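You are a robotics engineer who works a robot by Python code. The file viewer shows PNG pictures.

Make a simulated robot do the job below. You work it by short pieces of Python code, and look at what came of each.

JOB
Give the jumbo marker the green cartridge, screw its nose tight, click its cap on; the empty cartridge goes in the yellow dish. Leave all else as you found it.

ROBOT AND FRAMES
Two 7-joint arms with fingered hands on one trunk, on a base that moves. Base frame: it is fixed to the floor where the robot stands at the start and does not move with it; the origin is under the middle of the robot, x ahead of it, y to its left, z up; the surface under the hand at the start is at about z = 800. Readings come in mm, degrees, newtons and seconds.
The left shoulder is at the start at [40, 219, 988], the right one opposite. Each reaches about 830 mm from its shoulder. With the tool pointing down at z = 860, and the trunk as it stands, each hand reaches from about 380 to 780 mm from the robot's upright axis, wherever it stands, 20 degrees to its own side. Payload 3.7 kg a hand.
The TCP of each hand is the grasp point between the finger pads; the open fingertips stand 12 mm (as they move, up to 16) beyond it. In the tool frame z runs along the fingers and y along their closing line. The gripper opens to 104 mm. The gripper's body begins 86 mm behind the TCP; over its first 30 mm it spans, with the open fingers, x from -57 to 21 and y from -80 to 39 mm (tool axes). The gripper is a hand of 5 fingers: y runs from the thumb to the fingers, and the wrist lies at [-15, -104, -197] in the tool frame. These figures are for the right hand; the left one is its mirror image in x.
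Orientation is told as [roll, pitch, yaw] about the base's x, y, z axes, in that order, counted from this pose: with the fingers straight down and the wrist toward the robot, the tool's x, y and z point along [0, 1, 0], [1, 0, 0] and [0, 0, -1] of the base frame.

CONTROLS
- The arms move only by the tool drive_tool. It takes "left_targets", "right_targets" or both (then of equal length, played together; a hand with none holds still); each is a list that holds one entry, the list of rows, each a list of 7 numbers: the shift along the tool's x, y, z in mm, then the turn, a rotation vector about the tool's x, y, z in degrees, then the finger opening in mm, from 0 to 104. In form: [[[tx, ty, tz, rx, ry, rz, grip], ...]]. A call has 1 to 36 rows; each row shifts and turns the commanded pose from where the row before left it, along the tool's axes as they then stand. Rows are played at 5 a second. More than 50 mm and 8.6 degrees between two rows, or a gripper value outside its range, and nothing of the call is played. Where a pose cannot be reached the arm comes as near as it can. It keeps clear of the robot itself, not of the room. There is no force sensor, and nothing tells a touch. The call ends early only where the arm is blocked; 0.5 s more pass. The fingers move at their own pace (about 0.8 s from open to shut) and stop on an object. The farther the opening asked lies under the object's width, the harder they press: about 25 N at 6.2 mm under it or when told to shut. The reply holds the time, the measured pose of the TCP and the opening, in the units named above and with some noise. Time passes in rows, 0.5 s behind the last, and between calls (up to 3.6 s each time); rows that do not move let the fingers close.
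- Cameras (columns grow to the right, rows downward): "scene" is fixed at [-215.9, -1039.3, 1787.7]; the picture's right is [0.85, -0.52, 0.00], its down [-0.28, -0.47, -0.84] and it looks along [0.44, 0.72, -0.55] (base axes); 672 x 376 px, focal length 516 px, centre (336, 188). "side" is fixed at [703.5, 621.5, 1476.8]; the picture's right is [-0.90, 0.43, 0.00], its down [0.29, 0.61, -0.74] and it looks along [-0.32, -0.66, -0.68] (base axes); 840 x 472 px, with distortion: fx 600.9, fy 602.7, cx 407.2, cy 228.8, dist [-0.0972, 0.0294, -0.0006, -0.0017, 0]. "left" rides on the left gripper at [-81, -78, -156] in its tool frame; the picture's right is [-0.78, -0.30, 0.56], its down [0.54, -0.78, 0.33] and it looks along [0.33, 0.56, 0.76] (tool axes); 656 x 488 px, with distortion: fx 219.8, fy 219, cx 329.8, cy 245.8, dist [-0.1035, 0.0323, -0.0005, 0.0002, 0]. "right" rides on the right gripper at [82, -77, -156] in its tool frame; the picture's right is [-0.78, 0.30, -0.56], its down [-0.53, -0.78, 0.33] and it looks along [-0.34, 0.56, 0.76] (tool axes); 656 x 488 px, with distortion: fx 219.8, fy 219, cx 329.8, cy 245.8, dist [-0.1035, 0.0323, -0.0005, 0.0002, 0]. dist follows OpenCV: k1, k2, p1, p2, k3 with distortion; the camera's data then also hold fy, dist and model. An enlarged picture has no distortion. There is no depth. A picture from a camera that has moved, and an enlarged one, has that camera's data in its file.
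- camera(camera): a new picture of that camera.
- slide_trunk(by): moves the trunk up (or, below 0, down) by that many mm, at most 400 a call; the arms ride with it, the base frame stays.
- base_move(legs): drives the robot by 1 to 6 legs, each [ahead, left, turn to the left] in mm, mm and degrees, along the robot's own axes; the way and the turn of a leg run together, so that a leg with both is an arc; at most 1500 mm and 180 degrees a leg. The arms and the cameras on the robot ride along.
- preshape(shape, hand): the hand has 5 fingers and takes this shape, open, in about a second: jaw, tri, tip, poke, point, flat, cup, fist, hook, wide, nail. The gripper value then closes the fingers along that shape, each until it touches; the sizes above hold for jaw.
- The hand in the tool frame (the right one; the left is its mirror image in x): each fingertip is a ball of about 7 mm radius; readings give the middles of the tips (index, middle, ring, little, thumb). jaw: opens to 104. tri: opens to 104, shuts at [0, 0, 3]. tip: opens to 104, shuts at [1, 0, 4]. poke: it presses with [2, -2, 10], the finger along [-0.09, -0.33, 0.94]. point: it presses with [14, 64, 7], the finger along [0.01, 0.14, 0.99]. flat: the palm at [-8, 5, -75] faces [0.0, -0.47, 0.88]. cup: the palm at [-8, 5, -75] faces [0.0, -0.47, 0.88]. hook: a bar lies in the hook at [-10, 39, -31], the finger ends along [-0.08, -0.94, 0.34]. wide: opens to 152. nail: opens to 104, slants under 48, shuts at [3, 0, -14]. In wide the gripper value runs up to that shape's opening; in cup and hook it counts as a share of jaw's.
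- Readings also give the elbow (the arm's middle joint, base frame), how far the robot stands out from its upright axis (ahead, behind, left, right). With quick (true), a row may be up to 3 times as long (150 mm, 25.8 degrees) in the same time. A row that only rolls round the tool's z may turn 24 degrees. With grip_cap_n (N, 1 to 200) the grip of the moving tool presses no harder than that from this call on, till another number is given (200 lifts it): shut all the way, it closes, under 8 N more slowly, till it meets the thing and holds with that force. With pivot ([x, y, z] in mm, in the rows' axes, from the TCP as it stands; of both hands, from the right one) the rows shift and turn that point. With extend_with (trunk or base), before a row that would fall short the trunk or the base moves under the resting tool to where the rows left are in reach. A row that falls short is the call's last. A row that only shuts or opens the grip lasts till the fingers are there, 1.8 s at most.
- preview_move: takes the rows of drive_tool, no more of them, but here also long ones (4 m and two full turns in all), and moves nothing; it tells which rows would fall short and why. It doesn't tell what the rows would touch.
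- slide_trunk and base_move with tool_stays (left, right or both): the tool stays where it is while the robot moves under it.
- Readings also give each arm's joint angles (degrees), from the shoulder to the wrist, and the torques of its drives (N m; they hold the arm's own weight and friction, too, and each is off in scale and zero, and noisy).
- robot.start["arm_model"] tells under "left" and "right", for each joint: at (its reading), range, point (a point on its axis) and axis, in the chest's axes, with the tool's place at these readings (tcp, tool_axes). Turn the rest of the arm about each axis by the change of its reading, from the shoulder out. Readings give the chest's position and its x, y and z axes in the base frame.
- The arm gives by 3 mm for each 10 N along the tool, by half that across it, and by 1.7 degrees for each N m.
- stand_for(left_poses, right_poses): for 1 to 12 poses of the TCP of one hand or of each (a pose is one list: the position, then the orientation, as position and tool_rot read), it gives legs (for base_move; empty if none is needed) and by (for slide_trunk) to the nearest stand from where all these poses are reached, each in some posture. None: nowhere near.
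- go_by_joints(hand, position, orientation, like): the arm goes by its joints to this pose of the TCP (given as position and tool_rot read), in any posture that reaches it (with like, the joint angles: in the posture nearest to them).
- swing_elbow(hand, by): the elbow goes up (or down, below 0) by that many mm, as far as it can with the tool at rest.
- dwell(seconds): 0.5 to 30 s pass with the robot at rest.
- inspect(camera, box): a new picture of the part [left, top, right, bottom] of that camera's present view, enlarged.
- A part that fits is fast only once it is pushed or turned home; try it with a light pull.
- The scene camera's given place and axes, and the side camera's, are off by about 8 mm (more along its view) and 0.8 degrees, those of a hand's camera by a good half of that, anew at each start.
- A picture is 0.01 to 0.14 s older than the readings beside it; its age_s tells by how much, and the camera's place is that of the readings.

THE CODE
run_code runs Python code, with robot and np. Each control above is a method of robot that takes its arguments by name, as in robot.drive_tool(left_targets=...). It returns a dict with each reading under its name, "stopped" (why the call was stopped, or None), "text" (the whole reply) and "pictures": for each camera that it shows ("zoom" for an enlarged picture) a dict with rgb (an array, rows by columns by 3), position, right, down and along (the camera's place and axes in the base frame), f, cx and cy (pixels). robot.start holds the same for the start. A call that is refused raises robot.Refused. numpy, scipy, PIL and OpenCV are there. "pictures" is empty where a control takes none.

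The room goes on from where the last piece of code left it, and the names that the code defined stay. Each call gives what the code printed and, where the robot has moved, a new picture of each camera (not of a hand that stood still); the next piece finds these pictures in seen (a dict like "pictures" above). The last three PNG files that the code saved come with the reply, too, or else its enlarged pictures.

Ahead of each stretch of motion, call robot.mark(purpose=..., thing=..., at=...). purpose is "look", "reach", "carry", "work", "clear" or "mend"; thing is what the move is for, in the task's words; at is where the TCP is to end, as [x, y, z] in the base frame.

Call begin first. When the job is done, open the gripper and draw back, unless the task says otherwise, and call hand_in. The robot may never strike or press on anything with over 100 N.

Request:
begin()

```text
The code runs in /workdir/runs/start0.
time: 0.0
left_position: [346.0, 352.8, 996.6]
left_tool_rot: [0.0, 0.0, 0.0]
left_width: 103.9
left_shape: jaw
left_fingertips: [[-5.6, 58.3, 3.6], [11.3, 58.8, 4.0], [28.1, 60.2, 0.5], [42.9, 56.3, -19.3], [0.2, -59.3, 2.0]]
left_joint angles: [17.5, 101.4, 22.4, 123.7, 100.4, -86.2, 37.4]
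left_joint torques: [3.72, 12.29, 4.55, -3.38, -0.54, 0.49, 0.03]
left_elbow: [34.4, 530.5, 1062.5]
right_position: [425.3, -18.4, 1019.6]
right_tool_rot: [0.1, 0.1, 0.1]
right_width: 103.6
right_shape: jaw
right_fingertips: [[5.4, 58.3, 3.1], [-11.6, 58.9, 3.1], [-28.1, 58.7, 0.4], [-43.3, 56.6, -19.1], [0.5, -59.0, 1.8]]
right_joint angles: [111.9, 19.6, -69.4, 104.3, -100.5, 108.1, -99.5]
right_joint torques: [10.95, 0.88, 5.78, -2.29, -0.55, -0.24, 0.12]
right_elbow: [320.2, -308.3, 1108.9]
trunk travel left (down, up): [-225.0, 246.0]
robot x, y, heading: [1.8, 3.1, 0.2]
stands out: [501.0, 428.0, 603.0, 372.0]
chest position: [1.4, 1.7, 987.6]
chest axes: [[1.0, 0.0, -0.0004], [0.0, 1.0, -0.0016], [0.0004, 0.0016, 1.0]]
at 0 s; pictures: scene, right, left, side
```

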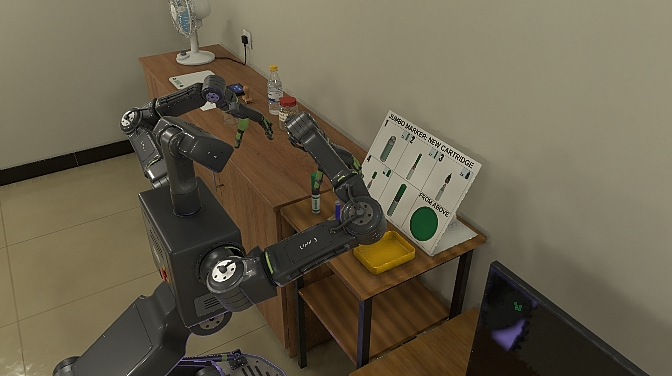

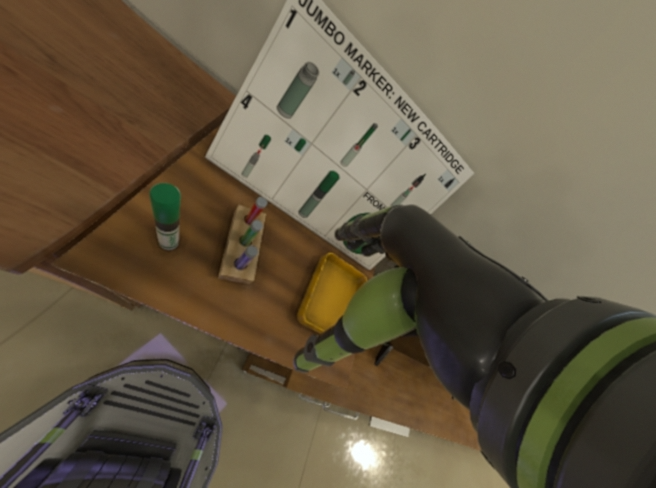

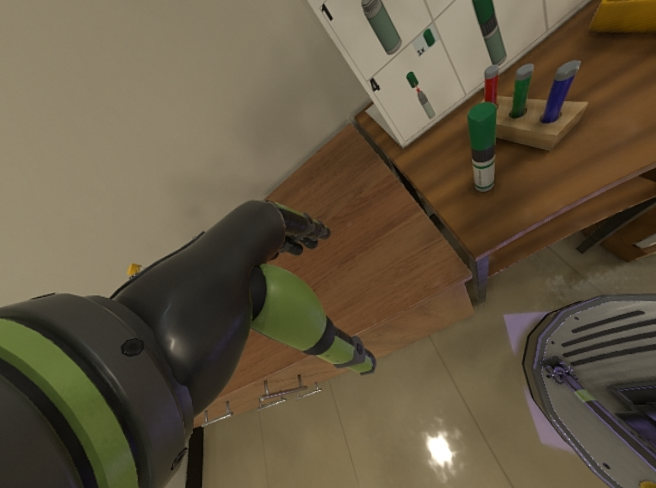

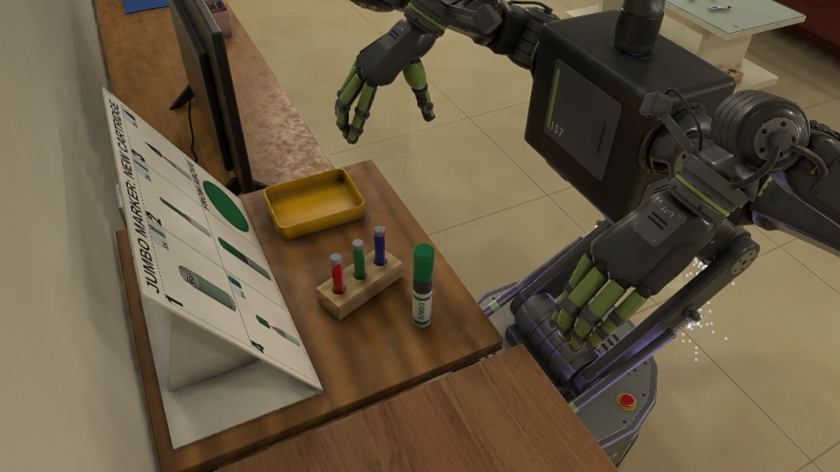

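```python
from PIL import Image
import json
def save(p,name):
    Image.fromarray(p['rgb']).save(name)
r=robot.inspect(camera='right',box=[190,0,490,280]); save(r['pictures']['zoom'],'a.png')
r=robot.inspect(camera='scene',box=[350,100,490,260]); save(r['pictures']['zoom'],'b.png')
r=robot.inspect(camera='side',box=[300,210,460,340]); save(r['pictures']['zoom'],'c.png')
print(r['text'])
print({k:v for k,v in r['pictures']['zoom'].items() if k!='rgb'})
print(robot.start.keys())
print(json.dumps(robot.start['arm_model']))
```

```text
3.64 times; it has an f, cx and cy of its own
{'position': array([ 703.5,  621.5, 1476.8]), 'right': array([-0.9006,  0.4346,  0.    ]), 'down': array([ 0.2936,  0.6083, -0.7374]), 'along': array([-0.3205, -0.6641, -0.6754]), 'f': 2187.6, 'cx': 519.3, 'cy': 68.4, 'age_s': 0.119}
dict_keys(['stopped', 'text', 'time', 'left_position', 'left_tool_rot', 'left_width', 'left_shape', 'left_fingertips', 'left_joint angles', 'left_joint torques', 'left_elbow', 'right_position', 'right_tool_rot', 'right_width', 'right_shape', 'right_fingertips', 'right_joint angles', 'right_joint torques', 'right_elbow', 'trunk travel left (down, up)', 'robot x, y, heading', 'stands out', 'chest position', 'chest axes', 'pictures', 'arm_model'])
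{"left": {"at": [17.53, 101.4, 22.44, 123.67, 100.37, -86.22, 37.39], "range": [[-66.0, 170.0], [-23.0, 147.0], [-147.0, 147.0], [2.0, 144.0], [-164.0, 164.0], [-115.0, 115.0], [-172.0, 172.0]], "point": [[39.6, 149.0, 0.8], [39.6, 217.6, 1.0], [33.9, 310.8, 19.0], [36.0, 526.9, 74.0], [106.6, 485.5, 123.8], [240.5, 364.6, 208.1], [273.6, 364.7, 164.2]], "axis": [[0.0, -1.0, -0.0016], [0.9535, -0.0005, 0.3015], [0.0596, -0.98, -0.1901], [0.6371, 0.184, -0.7485], [-0.6726, 0.607, -0.4233], [-0.485, -0.7936, -0.3674], [-0.6021, -0.0017, 0.7984]], "slides": [false, false, false, false, false, false, false], "tcp": [345.0, 350.0, 10.9], "tool_axes": [[0.0002, 1.0, 0.0023], [1.0, -0.0002, 0.0003], [0.0003, 0.0023, -1.0]]}, "right": {"at": [111.93, 19.65, -69.39, 104.31, -100.48, 108.09, -99.53], "range": [[-66.0, 170.0], [-23.0, 147.0], [-147.0, 147.0], [2.0, 144.0], [-164.0, 164.0], [-115.0, 115.0], [-172.0, 172.0]], "point": [[39.6, -152.2, 0.4], [39.6, -220.7, 0.3], [122.7, -252.8, 33.7], [319.9, -309.9, 120.7], [331.9, -224.3, 162.0], [319.8, -37.8, 230.7], [352.9, -37.7, 186.7]], "axis": [[0.0, -1.0, -0.0016], [0.3738, 0.0015, -0.9275], [0.8735, -0.3368, 0.3515], [-0.4597, -0.3329, 0.8233], [-0.0606, 0.9367, 0.3448], [-0.7876, 0.1674, -0.5931], [0.6018, 0.0015, -0.7987]], "slides": [false, false, false, false, false, false, false], "tcp": [424.3, -22.4, 33.4], "tool_axes": [[0.0006, 1.0, 0.0024], [1.0, -0.0006, -0.0001], [-0.0001, 0.0024, -1.0]]}}
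at 0 s; pictures: a.png, b.png, c.png
```

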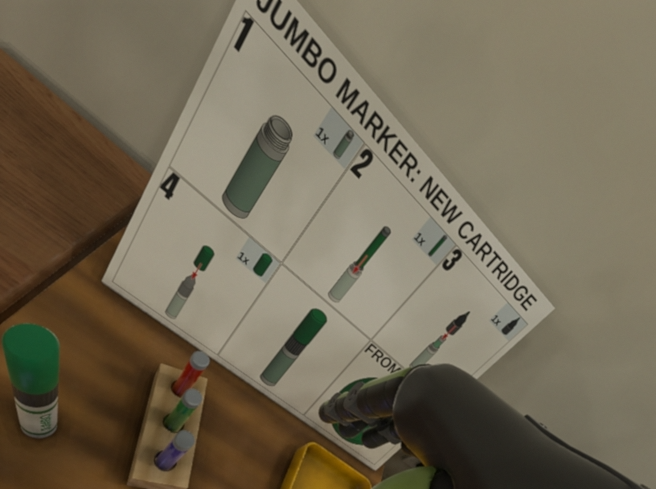

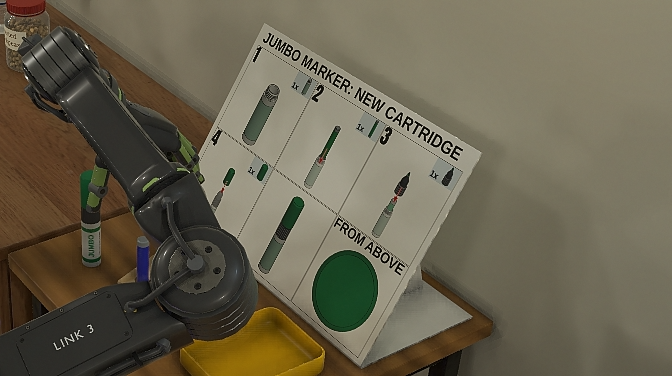

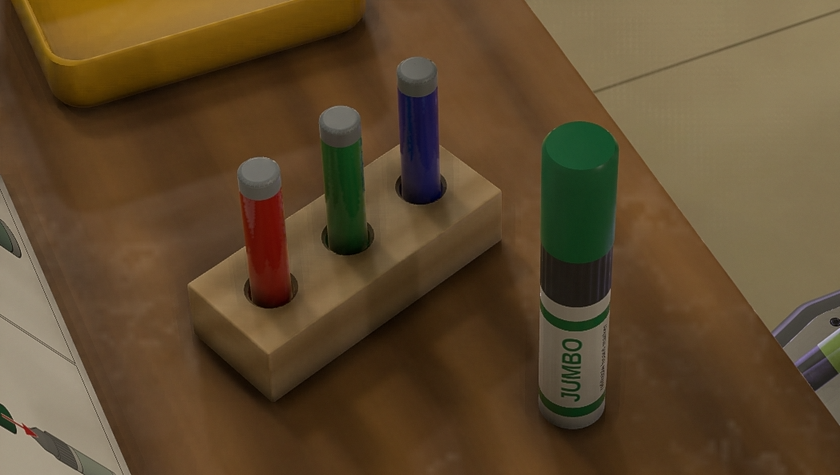

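```python
r=robot.inspect(camera='scene',box=[390,125,470,215]); save(r['pictures']['zoom'],'a.png')
r=robot.inspect(camera='left',box=[440,50,600,200]); save(r['pictures']['zoom'],'b.png')
r=robot.inspect(camera='side',box=[100,120,300,380]); save(r['pictures']['zoom'],'c.png')
print(robot.start['pictures']['side'].keys())
for k,p in robot.start['pictures'].items(): print(k,{a:b for a,b in p.items() if a!='rgb'})
```

```text
dict_keys(['position', 'right', 'down', 'along', 'f', 'cx', 'cy', 'fy', 'dist', 'model', 'age_s', 'rgb'])
scene {'position': array([ -215.9, -1039.3,  1787.7]), 'right': array([ 0.8531, -0.5217,  0.    ]), 'down': array([-0.2845, -0.4652, -0.8382]), 'along': array([ 0.4373,  0.7151, -0.5453]), 'f': 516.5, 'cx': 336.0, 'cy': 188.0, 'age_s': 0.111}
right {'position': array([ 349.6,   60.7, 1175.4]), 'right': array([ 0.2961, -0.7753,  0.5578]), 'down': array([-0.7773, -0.535 , -0.3311]), 'along': array([ 0.5551, -0.3355, -0.7611]), 'f': 219.8, 'cx': 329.8, 'cy': 245.8, 'fy': 219.0, 'dist': array([-0.1035,  0.0323, -0.0005,  0.0002,  0.    ]), 'model': 'radial', 'age_s': 0.134}
left {'position': array([ 269.1,  273.3, 1152.3]), 'right': array([-0.2958, -0.7762, -0.5568]), 'down': array([-0.7774,  0.5343, -0.3317]), 'along': array([ 0.555 ,  0.3348, -0.7614]), 'f': 219.8, 'cx': 329.8, 'cy': 245.8, 'fy': 219.0, 'dist': array([-0.1035,  0.0323, -0.0005,  0.0002,  0.    ]), 'model': 'radial', 'age_s': 0.127}
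side {'position': array([ 703.5,  621.5, 1476.8]), 'right': array([-0.9006,  0.4346,  0.    ]), 'down': array([ 0.2936,  0.6083, -0.7374]), 'along': array([-0.3205, -0.6641, -0.6754]), 'f': 600.9, 'cx': 407.2, 'cy': 228.8, 'fy': 602.7, 'dist': array([-0.0972,  0.0294, -0.0006, -0.0017,  0.    ]), 'model': 'radial', 'age_s': 0.119}
at 0 s; pictures: a.png, b.png, c.png
```

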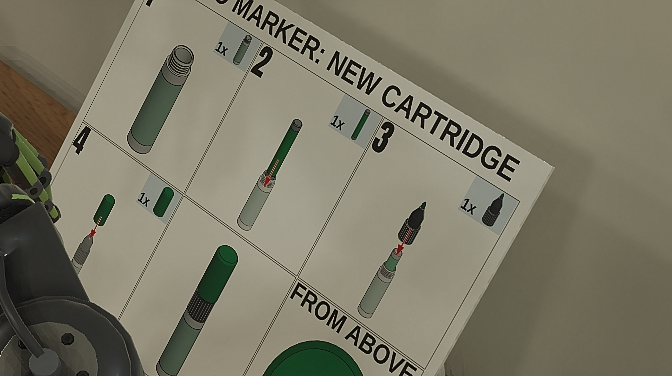

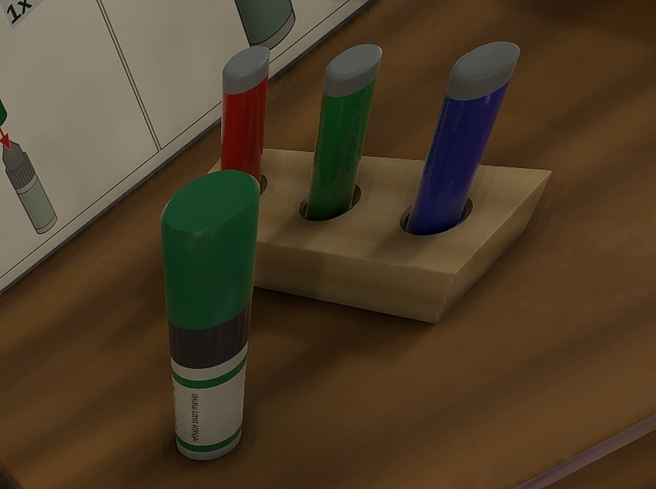

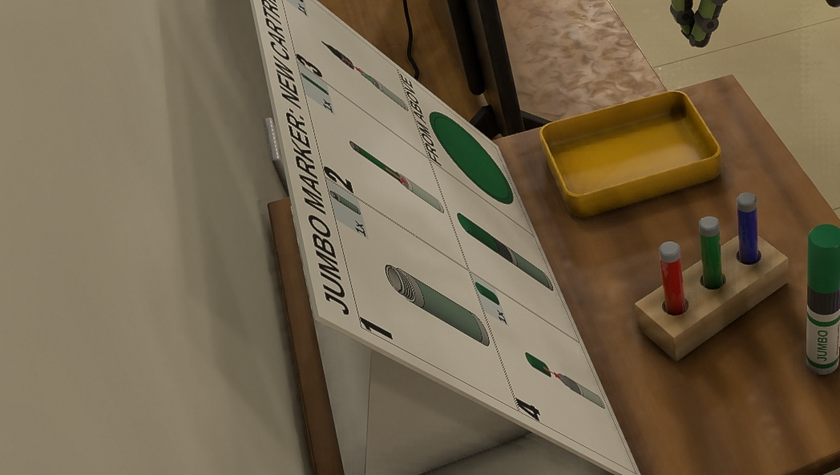

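```python
import cv2
Z={}
def zoom(cam,box,name=None):
    r=robot.inspect(camera=cam,box=box); p=r['pictures']['zoom']
    if name: Z[name]=p; save(p,name+'.png')
    return p
zoom('side',[370,235,480,335],'s1')
zoom('scene',[290,160,360,225],'c1')
zoom('right',[130,170,290,290],'r1')
for k in Z: print(k,Z[k]['rgb'].shape,{a:b for a,b in Z[k].items() if a!='rgb'})
```

```text
s1 (475, 840, 3) {'position': array([ 703.5,  621.5, 1476.8]), 'right': array([-0.9006,  0.4346,  0.    ]), 'down': array([ 0.2936,  0.6083, -0.7374]), 'along': array([-0.3205, -0.6641, -0.6754]), 'f': 2845.8, 'cx': 334.9, 'cy': -29.5, 'age_s': 0.119}
c1 (376, 672, 3) {'position': array([ -215.9, -1039.3,  1787.7]), 'right': array([ 0.8531, -0.5217,  0.    ]), 'down': array([-0.2845, -0.4652, -0.8382]), 'along': array([ 0.4373,  0.7151, -0.5453]), 'f': 2987.9, 'cx': 399.6, 'cy': 162.0, 'age_s': 0.111}
r1 (489, 656, 3) {'position': array([ 349.6,   60.7, 1175.4]), 'right': array([ 0.2961, -0.7753,  0.5578]), 'down': array([-0.7773, -0.535 , -0.3311]), 'along': array([ 0.5551, -0.3355, -0.7611]), 'f': 818.9, 'cx': 804.8, 'cy': 307.9, 'age_s': 0.134}
at 0 s; pictures: s1.png, c1.png, r1.png
```

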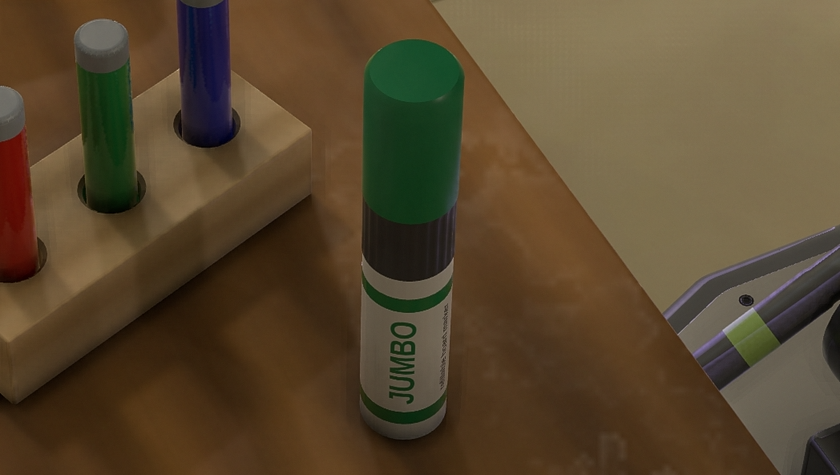

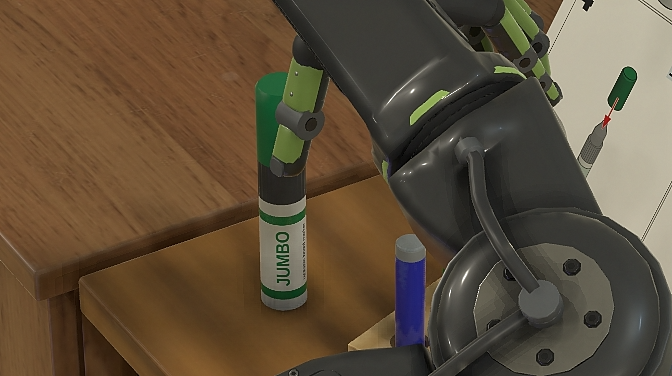

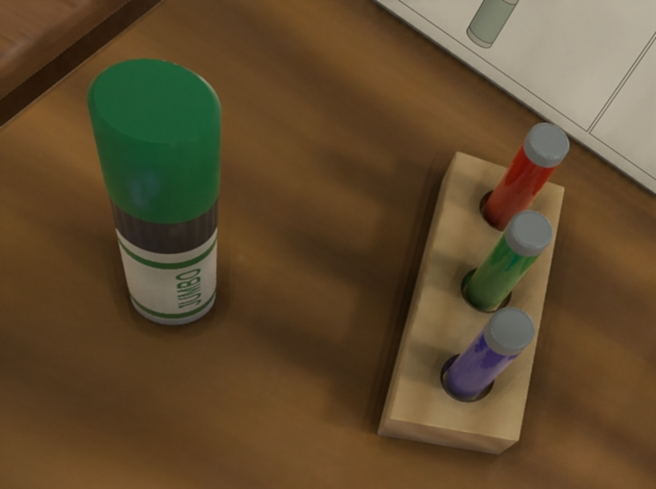

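```python
zoom('right',[325,100,435,220],'r2')
zoom('right',[235,45,345,185],'r3')
zoom('left',[440,50,600,200],'l1');
```

```text
at 0 s; pictures: r2.png, r3.png, l1.png
```

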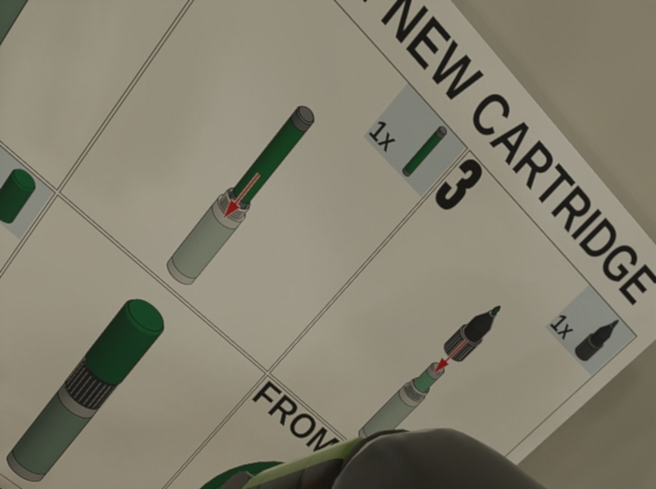

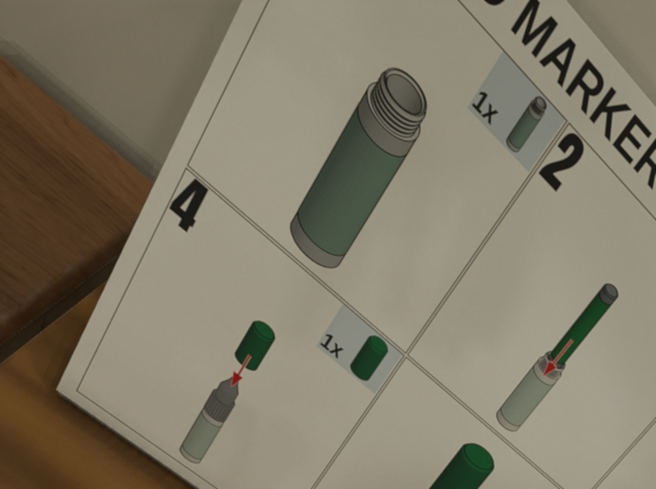

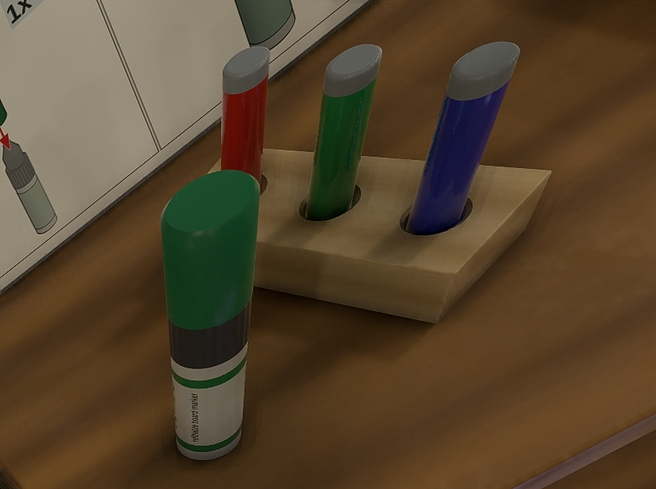

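```python
def ray(p,u,v):
    if 'dist' in p and p.get('dist') is not None:
        K=np.array([[p['f'],0,p['cx']],[0,p.get('fy',p['f']),p['cy']],[0,0,1]])
        x,y=cv2.undistortPoints(np.array([[[u,v]]],float),K,np.array(p['dist'],float))[0,0]
    else:
        x=(u-p['cx'])/p['f']; y=(v-p['cy'])/p['f']
    d=np.array(p['along'])+x*np.array(p['right'])+y*np.array(p['down'])
    return np.array(p['position'],float),d/np.linalg.norm(d)
def proj(p,X):
    X=np.atleast_2d(np.array(X,float))-p['position']
    c=np.stack([X@p['right'],X@p['down'],X@p['along']],1)
    if p.get('dist') is not None:
        K=np.array([[p['f'],0,p['cx']],[0,p.get('fy',p['f']),p['cy']],[0,0,1]])
        return cv2.projectPoints(c,np.zeros(3),np.zeros(3),K,np.array(p['dist'],float))[0][:,0]
    return np.stack([p['cx']+p['f']*c[:,0]/c[:,2],p['cy']+p['f']*c[:,1]/c[:,2]],1)
def tri(obs):
    A=np.zeros((3,3));b=np.zeros(3);rs=[]
    for p,u,v in obs:
        if isinstance(p,str): p=Z[p]
        o,d=ray(p,u,v);M=np.eye(3)-np.outer(d,d);A+=M;b+=M@o;rs.append((o,M))
    X=np.linalg.solve(A,b)
    return X.round(1),[round(float(np.linalg.norm(M@(X-o))),1) for o,M in rs]
def onz(p,u,v,z):
    if isinstance(p,str): p=Z[p]
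    o,d=ray(p,u,v); return (o+d*(z-o[2])/d[2]).round(1)
print('cap top',tri([('s1',414,70),('r1',155,101),('l1',210,200),('c1',280,86)]),tri([('r1',155,101),('l1',210,200)]))
print('bot',tri([('s1',403,411),('r1',172,293),('l1',208,443),('c1',284,296)]),tri([('r1',172,293),('l1',208,443)]))
print('green',tri([('s1',101,38),('r1',528,231),('l1',354,61)]),tri([('r1',528,231),('l1',354,61)]))
print('blue',tri([('c1',409,243),('r1',510,328),('l1',486,61)]),tri([('r1',510,328),('l1',486,61)]))
print('red',tri([('r1',546,143),('l1',246,63)]))
print('green hole',tri([('s1',112,189),('r1',486,289),('l1',331,204)]),tri([('r1',486,289),('l1',331,204)]))
print('rack corner top',tri([('s1',312,131),('r1',378,433),('l1',455,274)]),tri([('r1',378,433),('l1',455,274)]))
print('rack corner bot',tri([('s1',311,195),('l1',438,322)]))
```

```text
cap top (array([447.6, 148.1, 951.3]), [4.2, 6.9, 0.2, 10.5]) (array([453.9, 144.9, 946.2]), [1.4, 1.4])
bot (array([448. , 149.4, 811.2]), [5.2, 7.8, 2.2, 11.0]) (array([454.2, 145.8, 800.6]), [3.0, 3.0])
green (array([505.4,  53.9, 902.7]), [0.3, 0.9, 0.8]) (array([506.3,  53.5, 901.4]), [0.7, 0.7])
blue (array([461.1,  45.5, 908.9]), [7.3, 7.0, 2.0]) (array([469.4,  40.6, 901.6]), [1.3, 1.3])
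red (array([544.6,  66. , 899.7]), [0.6, 0.6])
green hole (array([505.8,  53.4, 837.8]), [0.8, 2.8, 2.5]) (array([508.1,  52.4, 834.1]), [2.3, 2.3])
rack corner top (array([437.9,  56.4, 836.7]), [0.8, 1.6, 0.9]) (array([436.9,  57.1, 838.4]), [1.1, 1.1])
rack corner bot (array([439. ,  55.3, 807.1]), [0.4, 0.4])
at 0 s; pictures: none, as the robot has not moved
```

```python
zoom('side',[310,10,470,160],'s2')
zoom('side',[470,170,720,400],'s3')
zoom('side',[230,140,530,420],'s4');
```

```text
at 0 s; pictures: s2.png, s3.png, s4.png
```

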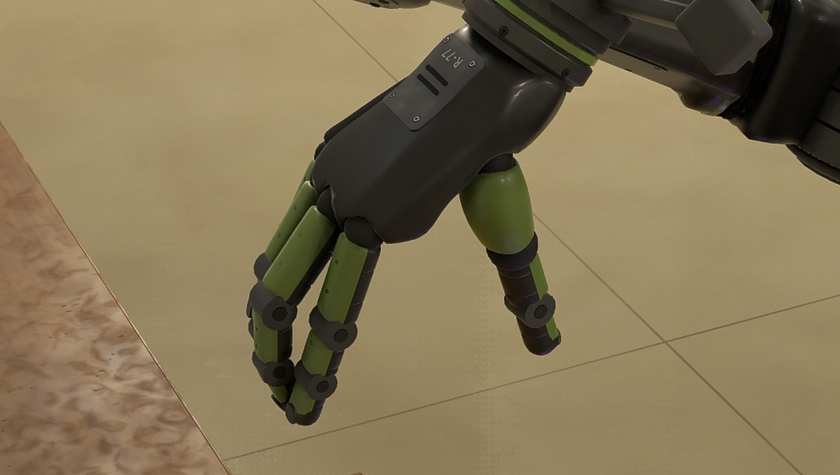

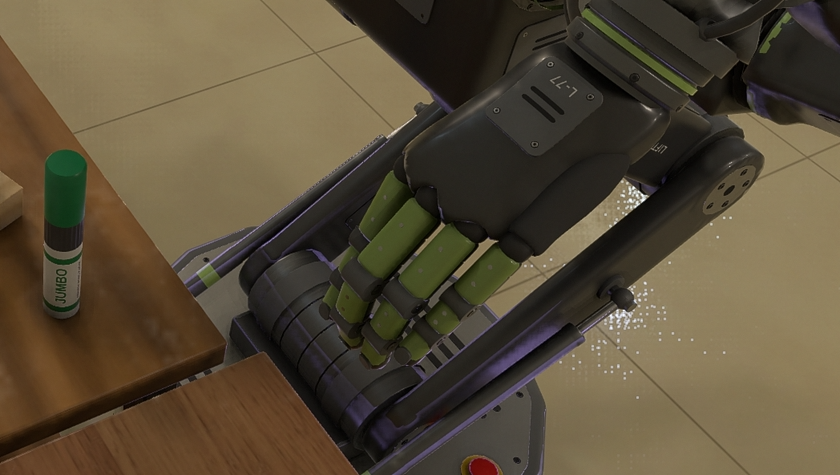

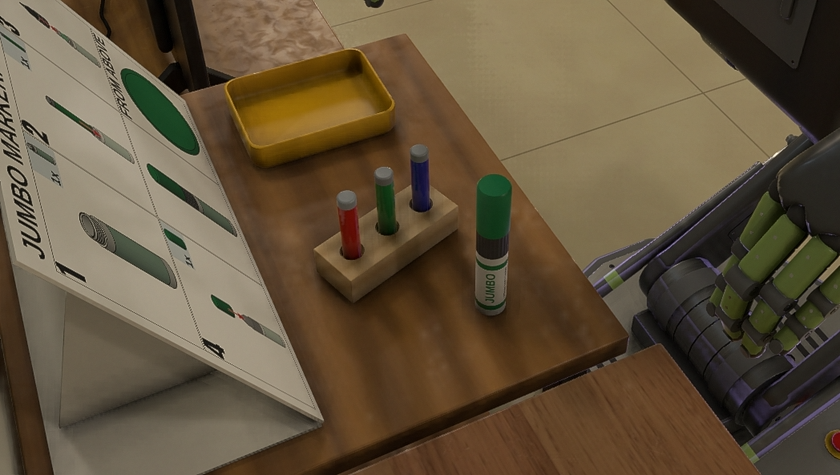

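```python
zoom('left',[340,60,600,310],'l2')
zoom('right',[10,110,270,340],'r4')
zoom('right',[260,220,400,350],'r5');
```

```text
at 0 s; pictures: l2.png, r4.png, r5.png
```

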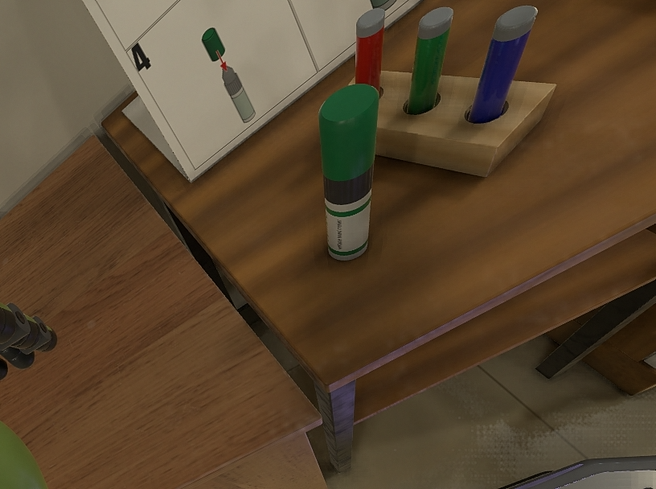

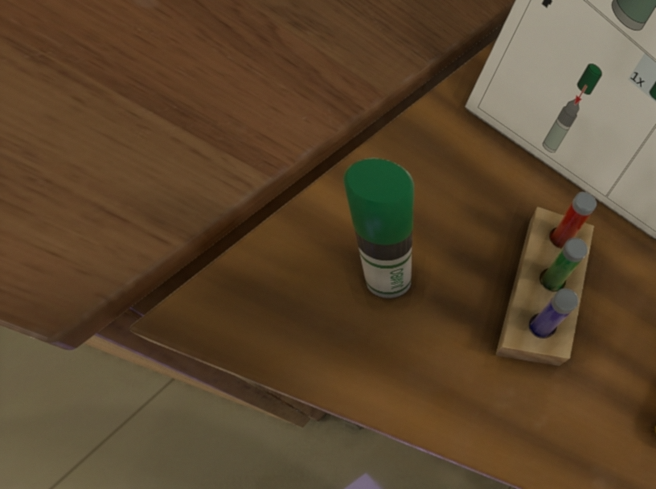

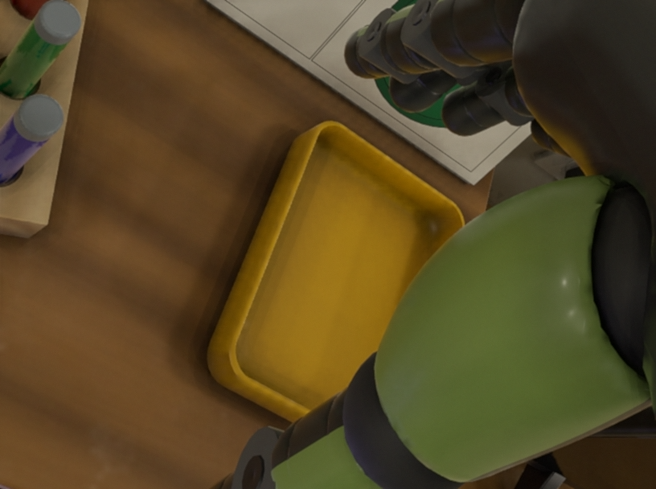

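```python
from scipy.spatial.transform import Rotation as Rot
from scipy.optimize import least_squares
R0=np.array([[0,1,0],[1,0,0],[0,0,-1.]]).T
def Rof(rpy): return Rot.from_euler('xyz',rpy,degrees=True).as_matrix()@R0
def rpyof(R): return Rot.from_matrix(R@R0.T).as_euler('xyz',degrees=True)
S=robot.start
camof={'s':'side','c':'scene','l':'left','r':'right'}
F={
'captop':[('s1',414,70),('r1',155,101),('l1',210,200),('c1',280,86)],
'green':[('s1',101,38),('r1',528,231),('l1',354,61)],
'blue':[('c1',409,243),('r1',510,328),('l1',486,61),('s4',419,151)],
'red':[('r1',546,143),('l1',246,63),('s4',346,198)],
'ghole':[('s1',112,189),('r1',486,289),('l1',331,204)],
'rackNL':[('s1',312,131),('r1',378,433),('l1',455,274)],
'rackNLb':[('s1',311,195),('l1',438,322)],
'rackNR':[('r1',518,441),('l1',551,171),('s4',411,184)],
'rackFL':[('r1',457,152),('s1',8,343)],
'rackFR':[('r1',564,188),('s4',314,249)],
'tabFL':[('s3',225,343),('l2',328,386),('r4',131,329),('c1',79,277)],
'cab':[('s3',264,351),('l2',322,421),('c1',36,272)],
'boardBL':[('s4',323,421),('l2',191,181),('r4',466,108)],
}
RR=Rof(S['right_tool_rot']);PR=np.array(S['right_position'])
known=[('s2',541,338,PR+RR@np.array(S['right_fingertips'][4])),('s2',305,409,PR+RR@np.array(S['right_fingertips'][0]))]
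def adj(p,d):
    q=dict(p);Rd=Rot.from_rotvec(np.radians(d[3:])).as_matrix()
    q['position']=p['position']+d[:3]
    for k in('right','down','along'): q[k]=Rd@p[k]
    return q
names=list(F);X0=np.array([tri(F[n])[0] for n in names])
ci={'s':0,'c':1,'l':2,'r':3};sig=np.array([[6]*3+[.5]*3]*2+[[3]*3+[.3]*3]*2)
def res(x):
    D=x[:24].reshape(4,6);X=x[24:].reshape(-1,3);o=[(D/sig).ravel()]
    for n,P in zip(names,X):
        for im,u,v in F[n]: o.append((proj(adj(Z[im],D[ci[im[0]]]),P)[0]-[u,v])/2)
    for im,u,v,P in known: o.append((proj(adj(Z[im],D[ci[im[0]]]),P)[0]-[u,v])/4)
    return np.concatenate(o)
sol=least_squares(res,np.r_[np.zeros(24),X0.ravel()],loss='soft_l1')
D=sol.x[:24].reshape(4,6);print(D.round(2));print(np.abs(sol.fun[24:]).max(),np.sqrt((sol.fun[24:]**2).mean()))
for n,P in zip(names,sol.x[24:].reshape(-1,3)): print(n,P.round(1))
A={k:adj(Z[k],D[ci[k[0]]]) for k in Z}
print(tri([(A['s1'],403,411),(A['r1'],172,293),(A['l1'],208,443),(A['c1'],284,296)]))
```

```text
[[ 4.94  0.66 -3.43  0.32  0.23  0.23]
 [ 1.73 -2.92  1.82 -0.56 -0.47 -0.17]
 [ 5.13  1.07 -5.55  0.4  -0.24 -0.19]
 [ 0.57  0.88 -1.68  0.08  0.03  0.55]]
7.1970939096983955 1.0119038500369781
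captop [455.5 148.3 942.9]
green [509.8  56.5 896.4]
blue [472.9  43.4 896. ]
red [547.4  69.4 895.5]
ghole [509.9  56.5 832. ]
rackNL [443.1  60.3 831.9]
rackNLb [443.8  59.2 802.3]
rackNR [462.5  10.7 826.9]
rackFL [560.2  99.4 831.6]
rackFR [576.3  53.  832.4]
tabFL [366.8 225.4 800. ]
cab [347.1 243.1 800.5]
boardBL [621.5 199.  807. ]
(array([455.9, 149.5, 800.8]), [0.2, 0.5, 1.6, 1.4])
at 0 s; pictures: none, as the robot has not moved
```

```python
M=np.array([455.6,148.7])
def oncyl(p,u,v,c,r):
    o,d=ray(p,u,v);a=d[:2]@d[:2];b=2*d[:2]@(o[:2]-c);cc=(o[:2]-c)@(o[:2]-c)-r*r
    t=(-b-np.sqrt(max(b*b-4*a*cc,0)))/2/a;return (o+t*d).round(1)
def width(p,u1,v1,u2,v2,P):
    o,d1=ray(p,u1,v1);o,d2=ray(p,u2,v2);return np.arccos(d1@d2)*np.linalg.norm(P-o)
print('cap d',width(A['s1'],364,80,464,82,np.r_[M,940]),'capbot',width(A['s1'],363,190,459,192,np.r_[M,895]),'nose',width(A['s1'],362,240,455,242,np.r_[M,878]),'barrel',width(A['s1'],360,400,447,402,np.r_[M,805]))
print('cart',width(A['s1'],78,90,131,88,np.array([510,56.5,875])),'hole',width(A['s1'],78,190,146,188,np.array([510,56.5,832])))
for n,uv in dict(captop=(414,102),capbot=(412,223),white=(408,281),bot=(404,440)).items(): print(n,oncyl(A['s1'],*uv,M,13))
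for n,uv in dict(capbot=(283,166),white=(283,204),bot=(284,310)).items(): print(n,oncyl(A['c1'],*uv,M,13))
print('table',[onz(A['s4'],*uv,800) for uv in[(406,34),(627,336),(215,473)]])
print('dish', tri([(A['s4'],256,151),(A['r5'],326,125)]),tri([(A['s4'],394,104),(A['r5'],228,365)]))
print('dish rim',[onz(A['s4'],*uv,825) for uv in[(226,82),(358,48),(396,106),(254,153)]])
print('board BR',onz(A['r5'],474,184,805))
zoom('right',[270,0,490,200],'r6');zoom('side',[80,70,260,320],'s5')
zoom('scene',[340,215,430,290],'c2');
```

```text
cap d 26.551564897845758 capbot 26.52200887761985 nose 26.063949145402116 barrel 25.89970846212258
cart 15.667371242643098 hole 20.793795066232484
captop [461.4 160.3 944.4]
capbot [460.9 160.6 897.5]
white [461.4 160.4 873.6]
bot [460.9 160.6 802.7]
capbot [450.2 136.9 898.7]
white [450.  137.  873.9]
bot [449.9 137.  802.3]
table [array([ 368.7, -237.1,  800. ]), array([367.9, 225.4, 800. ]), array([706.5, 201.5, 800. ])]
dish (array([584.2, -92. , 828.3]), [1.7, 1.7]) (array([443.2, -87.2, 837.5]), [0.6, 0.6])
dish rim [array([ 580.3, -207. ,  825. ]), array([ 437.4, -203.7,  825. ]), array([437.6, -98.1, 825. ]), array([585.5, -91.5, 825. ])]
board BR [ 629.5 -219.5  805. ]
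at 0 s; pictures: r6.png, s5.png, c2.png
```

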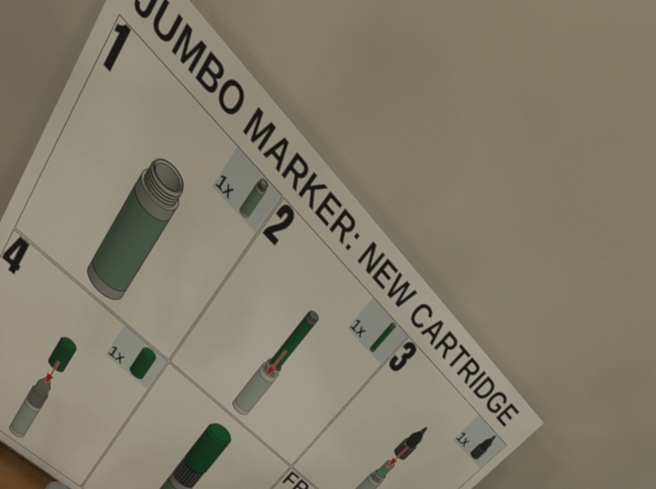

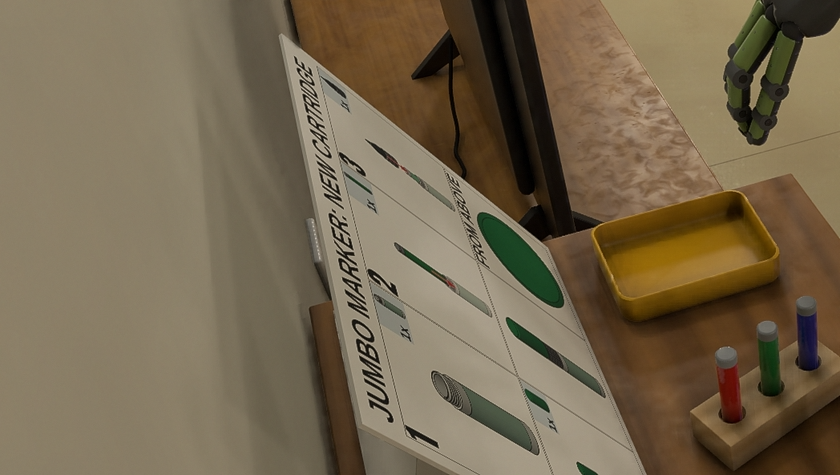

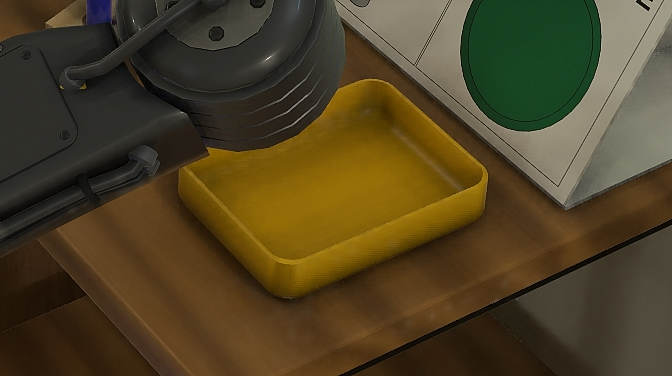

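```python
A={k:adj(Z[k],D[ci[k[0]]]) for k in Z}
print('board TR',tri([(A['r6'],543,423),(A['s5'],280,35)]))
AM=S['arm_model']
def fk(hand,q,chest,CA=np.eye(3)):
    m=AM[hand];R=np.eye(3);t=np.zeros(3);pts=[];axs=[]
    for i in range(7):
        a=np.array(m['axis'][i]);p=np.array(m['point'][i])
        pts.append(R@p+t);axs.append(R@a)
        Ri=Rot.from_rotvec(a*np.radians(q[i]-m['at'][i])).as_matrix()
        t=R@(p-Ri@p)+t;R=R@Ri
    return chest+CA@(R@np.array(m['tcp'])+t),CA@R@np.array(m['tool_axes']).T,np.array(pts)@CA.T+chest,np.array(axs)@CA.T
def ik(hand,P,R,chest,q0,CA=np.eye(3),wm=0.002):
    rg=np.array(AM[hand]['range']);mid=rg.mean(1);half=(rg[:,1]-rg[:,0])/2
    def f(q):
        p,r,_,_=fk(hand,q,chest,CA)
        return np.r_[p-P,np.degrees(Rot.from_matrix(r@R.T).as_rotvec())*3,0.003*(q-q0),0.5*((q-mid)/half)**4]
    s=least_squares(f,np.clip(q0,rg[:,0]+2.1,rg[:,1]-2.1),bounds=(rg[:,0]+2,rg[:,1]-2))
    return s.x,np.linalg.norm(s.fun[:6])
ch=np.array(S['chest position'])
for dz in (0,100,200):
    print('trunk',dz)
    for sgn in (1,-1):
        q=np.array(S['right_joint angles'])
        for yaw in (range(0,200,20) if sgn>0 else range(-20,-100,-20)):
            q,e=ik('right',np.r_[M,888],Rof([0,0,yaw]),ch+[0,0,dz],q)
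            print(yaw,q.round(0),round(e,1),fk('right',q,ch+[0,0,dz])[2][3].round(0))
            if e>5:break
```

```text
board TR (array([ 773.4, -214. , 1065.8]), [0.6, 0.6])
trunk 0
0 [ 113.   -8.  -96.   84. -103.   84.  -87.] 0.0 [ 328. -158. 1110.]
20 [ 112.   -1.  -96.   89. -103.   73. -104.] 0.0 [ 335. -193. 1106.]
40 [ 109.    4.  -94.   90. -100.   63. -127.] 0.0 [ 342. -220. 1090.]
60 [ 103.    6.  -89.   86.  -91.   59. -156.] 0.0 [ 350. -234. 1062.]
80 [ 100.    8.  -85.   88.  -90.   59. -170.] 27.2 [ 353. -242. 1042.]
-20 [ 116.  -15. -100.   75.  -96.   93.  -72.] 0.0 [ 313. -119. 1118.]
-40 [ 107.  -21.  -90.   63. -106.  111.  -62.] 1.2 [ 318.  -87. 1071.]
-60 [108. -21. -92.  60. -96. 113. -46.] 21.1 [ 316.  -87. 1078.]
trunk 100
0 [ 100.   -8. -101.   87. -116.   83.  -81.] 0.0 [ 348. -155. 1139.]
20 [ 100.   -2. -101.   92. -118.   70.  -98.] 0.0 [ 353. -190. 1138.]
40 [  98.    3. -100.   93. -114.   58. -120.] 0.0 [ 356. -219. 1130.]
60 [  97.    6.  -99.   89. -100.   48. -150.] 0.0 [ 356. -234. 1125.]
80 [ 100.    7. -103.   89.  -90.   41. -170.] 21.4 [ 355. -238. 1136.]
-20 [ 102.  -15. -102.   78. -110.   92.  -66.] 0.0 [ 337. -117. 1144.]
-40 [  92.  -21.  -93.   66. -117.  109.  -58.] 0.0 [ 330.  -87. 1097.]
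-60 [  91.  -21.  -91.   62. -112.  113.  -42.] 19.1 [ 330.  -87. 1094.]
trunk 200
0 [  86.   -9. -105.   84. -130.   80.  -78.] 0.0 [ 350. -150. 1161.]
20 [  87.   -3. -106.   89. -132.   67.  -94.] 0.0 [ 356. -184. 1165.]
40 [  86.    2. -105.   90. -128.   54. -116.] 0.0 [ 358. -212. 1162.]
60 [  89.    4. -108.   86. -111.   39. -145.] 0.0 [ 359. -222. 1176.]
80 [  97.    1. -119.   85.  -90.   24. -170.] 17.0 [ 357. -209. 1218.]
-20 [  85.  -16. -105.   75. -125.   91.  -64.] 0.0 [ 339. -113. 1159.]
-40 [  72.  -21.  -90.   63. -139.  108.  -61.] 1.2 [ 317.  -86. 1101.]
-60 [  74.  -21.  -90.   60. -131.  110.  -44.] 20.7 [ 319.  -86. 1109.]
at 0 s; pictures: none, as the robot has not moved
```

```python
for dz,dy in ((0,0),(120,0),(120,120)):
    print('trunk',dz,'base y',dy)
    for sgn in (1,-1):
        q=np.array([113,-8,-96,84,77,-84,93.])
        for yaw in (range(0,260,20) if sgn>0 else range(-20,-100,-20)):
            q,e=ik('right',np.r_[M,888],Rof([0,0,yaw]),ch+[0,dy,dz],q)
            print(yaw,q.round(0),round(e,1),fk('right',q,ch+[0,dy,dz])[2][3].round(0))
            if e>5:break
def Rleft(az,tilt):
    # left hand: fingers' z toward azimuth az, pitched down by tilt, little finger (tool +x) down
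    a=np.radians(az);t=np.radians(tilt)
    z=np.array([np.cos(a)*np.cos(t),np.sin(a)*np.cos(t),-np.sin(t)])
    x=np.array([-np.cos(a)*np.sin(t),-np.sin(a)*np.sin(t),-np.cos(t)])
    return np.stack([x,np.cross(z,x),z],1)
for dz in (0,120):
  for tilt in (0,15):
    q=np.array(S['left_joint angles'])
    for az in (-120,-105,-90,-75,-60,-45,-30):
        R=Rleft(az,tilt);q,e=ik('left',np.r_[M,858],R,ch+[0,0,dz],q)
        pts=fk('left',q,ch+[0,0,dz])[2]
        print(dz,tilt,az,q.round(0),round(e,1),pts[3].round(0),pts[5].round(0),pts[6].round(0))
```

```text
trunk 0 base y 0
0 [114.  -8. -97.  84.  78. -83.  93.] 0.0 [ 326. -157. 1114.]
20 [110.  -1. -94.  89.  75. -75.  75.] 0.0 [ 338. -193. 1097.]
40 [105.   4. -89.  90.  77. -67.  52.] 0.0 [ 348. -221. 1070.]
60 [ 99.   6. -84.  86.  85. -64.  24.] 0.0 [ 354. -233. 1042.]
80 [ 95.   5. -78.  79.  96. -66.  -6.] 0.0 [ 357. -227. 1019.]
100 [ 93.   1. -75.  67. 107. -74. -34.] 0.0 [ 358. -203. 1010.]
120 [ 95.  -6. -76.  52. 117. -85. -59.] 0.0 [ 353. -165. 1018.]
140 [  98.  -18.  -80.   29.  124. -100.  -86.] 0.0 [ 334. -104. 1033.]
160 [ 101.  -21.  -90.   24.  133. -107. -106.] 16.8 [ 324.  -87. 1044.]
-20 [ 117.  -15. -100.   75.   84.  -92.  108.] 0.0 [ 311. -118. 1121.]
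-40 [ 107.  -21.  -90.   63.   74. -111.  118.] 1.2 [ 318.  -87. 1071.]
-60 [ 108.  -21.  -92.   60.   84. -113.  134.] 21.1 [ 315.  -87. 1078.]
trunk 120 base y 0
0 [  96.   -8. -100.   87.   60.  -84.  100.] 0.0 [ 351. -155. 1138.]
20 [ 92.  -1. -96.  92.  55. -75.  80.] 0.0 [ 358. -193. 1116.]
40 [ 87.   4. -91.  93.  58. -65.  56.] 0.0 [ 358. -222. 1093.]
60 [ 83.   7. -86.  89.  68. -59.  26.] 0.0 [ 356. -236. 1072.]
80 [ 80.   6. -81.  82.  83. -60.  -7.] 0.0 [ 354. -232. 1056.]
100 [ 79.   2. -77.  70.  97. -67. -37.] 0.0 [ 354. -210. 1052.]
120 [ 81.  -5. -78.  56. 108. -78. -63.] 0.0 [ 352. -174. 1063.]
140 [ 85. -15. -82.  35. 116. -91. -89.] 0.0 [ 341. -118. 1082.]
160 [  88.  -21.  -90.   26.  122.  -99. -110.] 12.4 [ 330.  -87. 1097.]
-20 [  98.  -15. -102.   78.   67.  -92.  114.] 0.0 [ 340. -117. 1145.]
-40 [  88.  -21.  -93.   66.   59. -109.  122.] 0.0 [ 330.  -87. 1098.]
-60 [  88.  -21.  -91.   62.   64. -113.  138.] 19.1 [ 330.  -87. 1096.]
trunk 120 base y 120
0 [ 100.   13. -104.  109.   58.  -81.  102.] 0.0 [ 351. -151. 1156.]
20 [ 94.  20. -98. 111.  54. -72.  79.] 0.0 [ 345. -191. 1125.]
40 [ 88.  26. -92. 110.  59. -63.  51.] 0.0 [ 335. -219. 1095.]
60 [ 82.  28. -85. 105.  72. -58.  20.] 0.0 [ 329. -229. 1071.]
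80 [ 78.  26. -78.  97.  87. -61. -13.] 0.0 [ 329. -221. 1050.]
100 [ 76.  22. -74.  87. 100. -70. -40.] 0.0 [ 336. -198. 1042.]
120 [ 79.  16. -76.  75. 110. -80. -64.] 0.0 [ 346. -168. 1052.]
140 [ 83.   9. -83.  63. 118. -90. -86.] 0.0 [ 355. -131. 1074.]
160 [  88.    1.  -91.   52.  125. -100. -107.] 0.0 [ 358.  -87. 1097.]
180 [  91.   -7. -100.   43.  127. -108. -128.] 0.0 [ 354.  -43. 1112.]
200 [  95.  -13. -110.   39.  128. -113. -148.] 0.0 [ 345.   -9. 1125.]
220 [  98.  -17. -118.   41.  127. -113. -167.] 0.0 [ 338.   10. 1142.]
240 [  97.  -11. -106.   58.  108. -113. -170.] 15.2 [ 347.  -18. 1140.]
-20 [ 104.    5. -109.  103.   67.  -87.  120.] 0.0 [ 350. -107. 1181.]
-40 [ 107.   -2. -112.   94.   79.  -93.  135.] 0.0 [ 346.  -68. 1193.]
-60 [ 108.   -8. -115.   84.   91.  -97.  146.] 0.0 [ 340.  -35. 1196.]
-80 [ 107.  -13. -118.   72.  103. -101.  157.] 0.0 [ 335.  -11. 1190.]
0 0 -120 [ 27.  30.  -6.  86. 118. -80.  21.] 0.0 [184. 377. 753.] [464. 372. 843.] [470. 317. 843.]
0 0 -105 [ 16.  28.   3. 101. 108. -68.  29.] 0.0 [136. 371. 726.] [406. 366. 843.] [426. 315. 843.]
0 0 -90 [  6.  26.   7. 114.  94. -55.  39.] 0.0 [ 91. 360. 708.] [351. 346. 843.] [384. 302. 843.]
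0 0 -75 [ -2.  21.   8. 126.  72. -45.  53.] 0.0 [ 53. 334. 692.] [304. 312. 843.] [347. 278. 843.]
0 0 -60 [ -7.  12.   5. 135.  43. -41.  69.] 0.0 [ 24. 286. 678.] [267. 267. 843.] [317. 246. 843.]
0 0 -45 [-10.   5.  -4. 140.   6. -39.  90.] 0.0 [  4. 245. 674.] [242. 214. 843.] [297. 207. 843.]
0 0 -30 [-10.   2. -17. 140. -36. -45. 116.] 0.0 [  3. 224. 673.] [233. 157. 843.] [287. 164. 843.]
0 15 -120 [ 32.  37. -12.  91. 113. -78.  20.] 0.0 [194. 408. 783.] [462. 369. 895.] [470. 316. 883.]
0 15 -105 [ 21.  39.  -4. 105. 103. -65.  31.] 0.0 [148. 417. 764.] [405. 363. 895.] [426. 314. 883.]
0 15 -90 [ 11.  39.   1. 118.  86. -54.  47.] 0.0 [107. 418. 749.] [351. 343. 895.] [384. 301. 883.]
0 15 -75 [  4.  31.   4. 130.  60. -53.  66.] 0.0 [ 81. 385. 720.] [304. 309. 895.] [347. 277. 883.]
0 15 -60 [  1.  21.   2. 139.  32. -59.  80.] 0.0 [ 66. 333. 693.] [268. 265. 895.] [318. 245. 883.]
0 15 -45 [ -0. -18.   8. 142.  14. -65.  54.] 11.9 [ 59. 122. 687.] [254. 217. 884.] [308. 209. 874.]
0 15 -30 [ -4.  -7. -16. 142. -30. -62.  92.] 11.2 [ 40. 173. 674.] [242. 148. 885.] [296. 156. 875.]
120 0 -120 [ 23.  26.  -8.  70. 117. -85.   2.] 0.0 [171. 355. 852.] [464. 372. 843.] [470. 317. 843.]
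120 0 -105 [ 10.  23.   1.  86. 110. -71.   7.] 0.0 [114. 343. 825.] [406. 366. 843.] [426. 315. 843.]
120 0 -90 [ -0.  18.   7.  99. 102. -57.  13.] 0.0 [ 61. 321. 808.] [351. 346. 843.] [384. 302. 843.]
120 0 -75 [ -9.  15.   6. 110.  92. -40.  18.] 0.0 [ 13. 305. 804.] [304. 312. 843.] [347. 278. 843.]
120 0 -60 [-16.  11.   2. 117.  72. -22.  32.] 0.0 [-24. 283. 804.] [267. 267. 843.] [317. 246. 843.]
120 0 -45 [-20.  -2.  -0. 122.  36. -14.  53.] 0.0 [-49. 211. 804.] [242. 214. 843.] [297. 207. 843.]
120 0 -30 [-23. -16.  -3. 122. -22.  -8.  96.] 0.0 [-59. 131. 820.] [233. 157. 843.] [287. 164. 843.]
120 15 -120 [ 24.  32. -13.  79. 111. -79.   2.] 0.0 [170. 383. 869.] [462. 369. 895.] [470. 316. 883.]
120 15 -105 [ 12.  31.  -4.  94. 103. -65.  11.] 0.0 [116. 383. 847.] [405. 363. 895.] [426. 314. 883.]
120 15 -90 [  1.  29.   1. 107.  90. -52.  22.] 0.0 [ 66. 372. 831.] [351. 343. 895.] [384. 301. 883.]
120 15 -75 [ -7.  22.   3. 118.  69. -43.  38.] 0.0 [ 24. 339. 815.] [304. 309. 895.] [347. 277. 883.]
120 15 -60 [-13.  12.   3. 126.  41. -38.  55.] 0.0 [-10. 285. 802.] [268. 265. 895.] [318. 245. 883.]
120 15 -45 [-17.   4.  -4. 130.   5. -35.  80.] 0.0 [-32. 241. 800.] [244. 212. 895.] [298. 206. 883.]
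120 15 -30 [-17.   2. -15. 130. -37. -41. 113.] 0.0 [-34. 224. 800.] [235. 155. 895.] [288. 163. 883.]
at 0 s; pictures: none, as the robot has not moved
```

```python
from scipy.spatial.transform import Slerp, RotationSpline
from scipy.interpolate import PchipInterpolator
CMD={h:dict(P=np.array(S[h+'_position'],float),R=Rof(S[h+'_tool_rot']),g=104.) for h in('left','right')}
def rel(P,R,poses):
    rows=[]
    for p,r,g in poses:
        rows.append([*map(float,R.T@(p-P)),*map(float,np.degrees(Rot.from_matrix(R.T@r).as_rotvec())),float(np.clip(g,0,104))]);P,R=p,r
    return rows
def path(hand,wps,v=35,w=7.5,n=None,start=None):
    """smooth path through waypoints (P,R,g), eased at both ends"""
    c=start or CMD[hand];W=[(c['P'],c['R'],c['g'])]
    for p,r,g in wps: W.append((W[-1][0] if p is None else np.array(p,float),W[-1][1] if r is None else r,W[-1][2] if g is None else g))
    ds=[max(np.linalg.norm(b[0]-a[0])/v,np.degrees(Rot.from_matrix(a[1].T@b[1]).magnitude())/w,1e-3) for a,b in zip(W,W[1:])]
    s=np.r_[0,np.cumsum(ds)]
    fp=PchipInterpolator(s,np.array([x[0] for x in W]));fg=PchipInterpolator(s,[x[2] for x in W])
    fr=PchipInterpolator(s,np.array([Rot.from_matrix(x[1]@W[0][1].T).as_rotvec() for x in W]))
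    N=n or max(2,int(np.ceil(s[-1]*1.25+1)))
    while True:
        t=(np.arange(N)+.5)/N;sp=np.minimum(1,np.minimum(t,1-t)/0.22+0.1);u=np.cumsum(sp)/sp.sum()*s[-1];u[-1]=s[-1]
        out=[(fp(x),Rot.from_rotvec(fr(x)).as_matrix()@W[0][1],float(fg(x))) for x in u]
        rw=np.array(rel(W[0][0],W[0][1],out))
        if np.linalg.norm(rw[:,:3],axis=1).max()<49 and np.linalg.norm(rw[:,3:6],axis=1).max()<8.5: return out
        N+=1
def prev(hand,poses):
    c=CMD[hand];r=robot.preview_move(**{hand+'_targets':[rel(c['P'],c['R'],poses)]});return r['text']
RL=Rleft(-60,6);PL=np.r_[M,855.5]
pl=path('left',[(PL-RL[:,2]*110+[0,0,40],Rleft(-62,16),75),(PL-RL[:,2]*50,RL,66),(PL,RL,62)])
print(len(pl),prev('left',pl))
for y0,y1 in ((0,-60),(0,90)):
    pr=[(np.r_[M,1000],Rof([0,0,0]),60),(np.r_[M,890],Rof([0,0,0]),60)]+[(np.r_[M,890],Rof([0,0,y]),60) for y in np.linspace(y0,y1,10)[1:]]
    print(prev('right',pr))
```

```text
19 every row is in reach
left fingertips at the last pose, as now bent (base frame): [[507.0, 174.0, 862.0], [507.0, 175.0, 845.0], [505.0, 181.0, 828.0], [493.0, 197.0, 816.0], [405.0, 117.0, 856.0]]
right hand would fall short: row 10, 11 (row 10: joint 2, 6 at its end (1 is at the shoulder); short by 1.0 mm and 6.0 degrees; no clear posture reaches the last pose from here; it does with the base 71.0 mm ahead and 71.0 to the left; it does with the tool turned by [13.0, 7.0, 0.0] degrees about the base axes; with extend_with the robot looks for a place from which the rows are in reach)
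right fingertips at the last pose, as now bent (base frame): [[490.0, 99.0, 888.0], [475.0, 90.0, 887.0], [461.0, 81.0, 891.0], [447.0, 76.0, 910.0], [426.0, 198.0, 889.0]]
right hand would fall short: row 10, 11 (row 10: joint 7 at its end (1 is at the shoulder); short by 0.0 mm and 9.0 degrees; another posture of the arm reaches the last pose; with extend_with the robot looks for a place from which the rows are in reach)
right fingertips at the last pose, as now bent (base frame): [[450.0, 205.0, 888.0], [467.0, 206.0, 887.0], [484.0, 206.0, 891.0], [499.0, 204.0, 910.0], [455.0, 88.0, 889.0]]
at 0 s; pictures: scene, side
```

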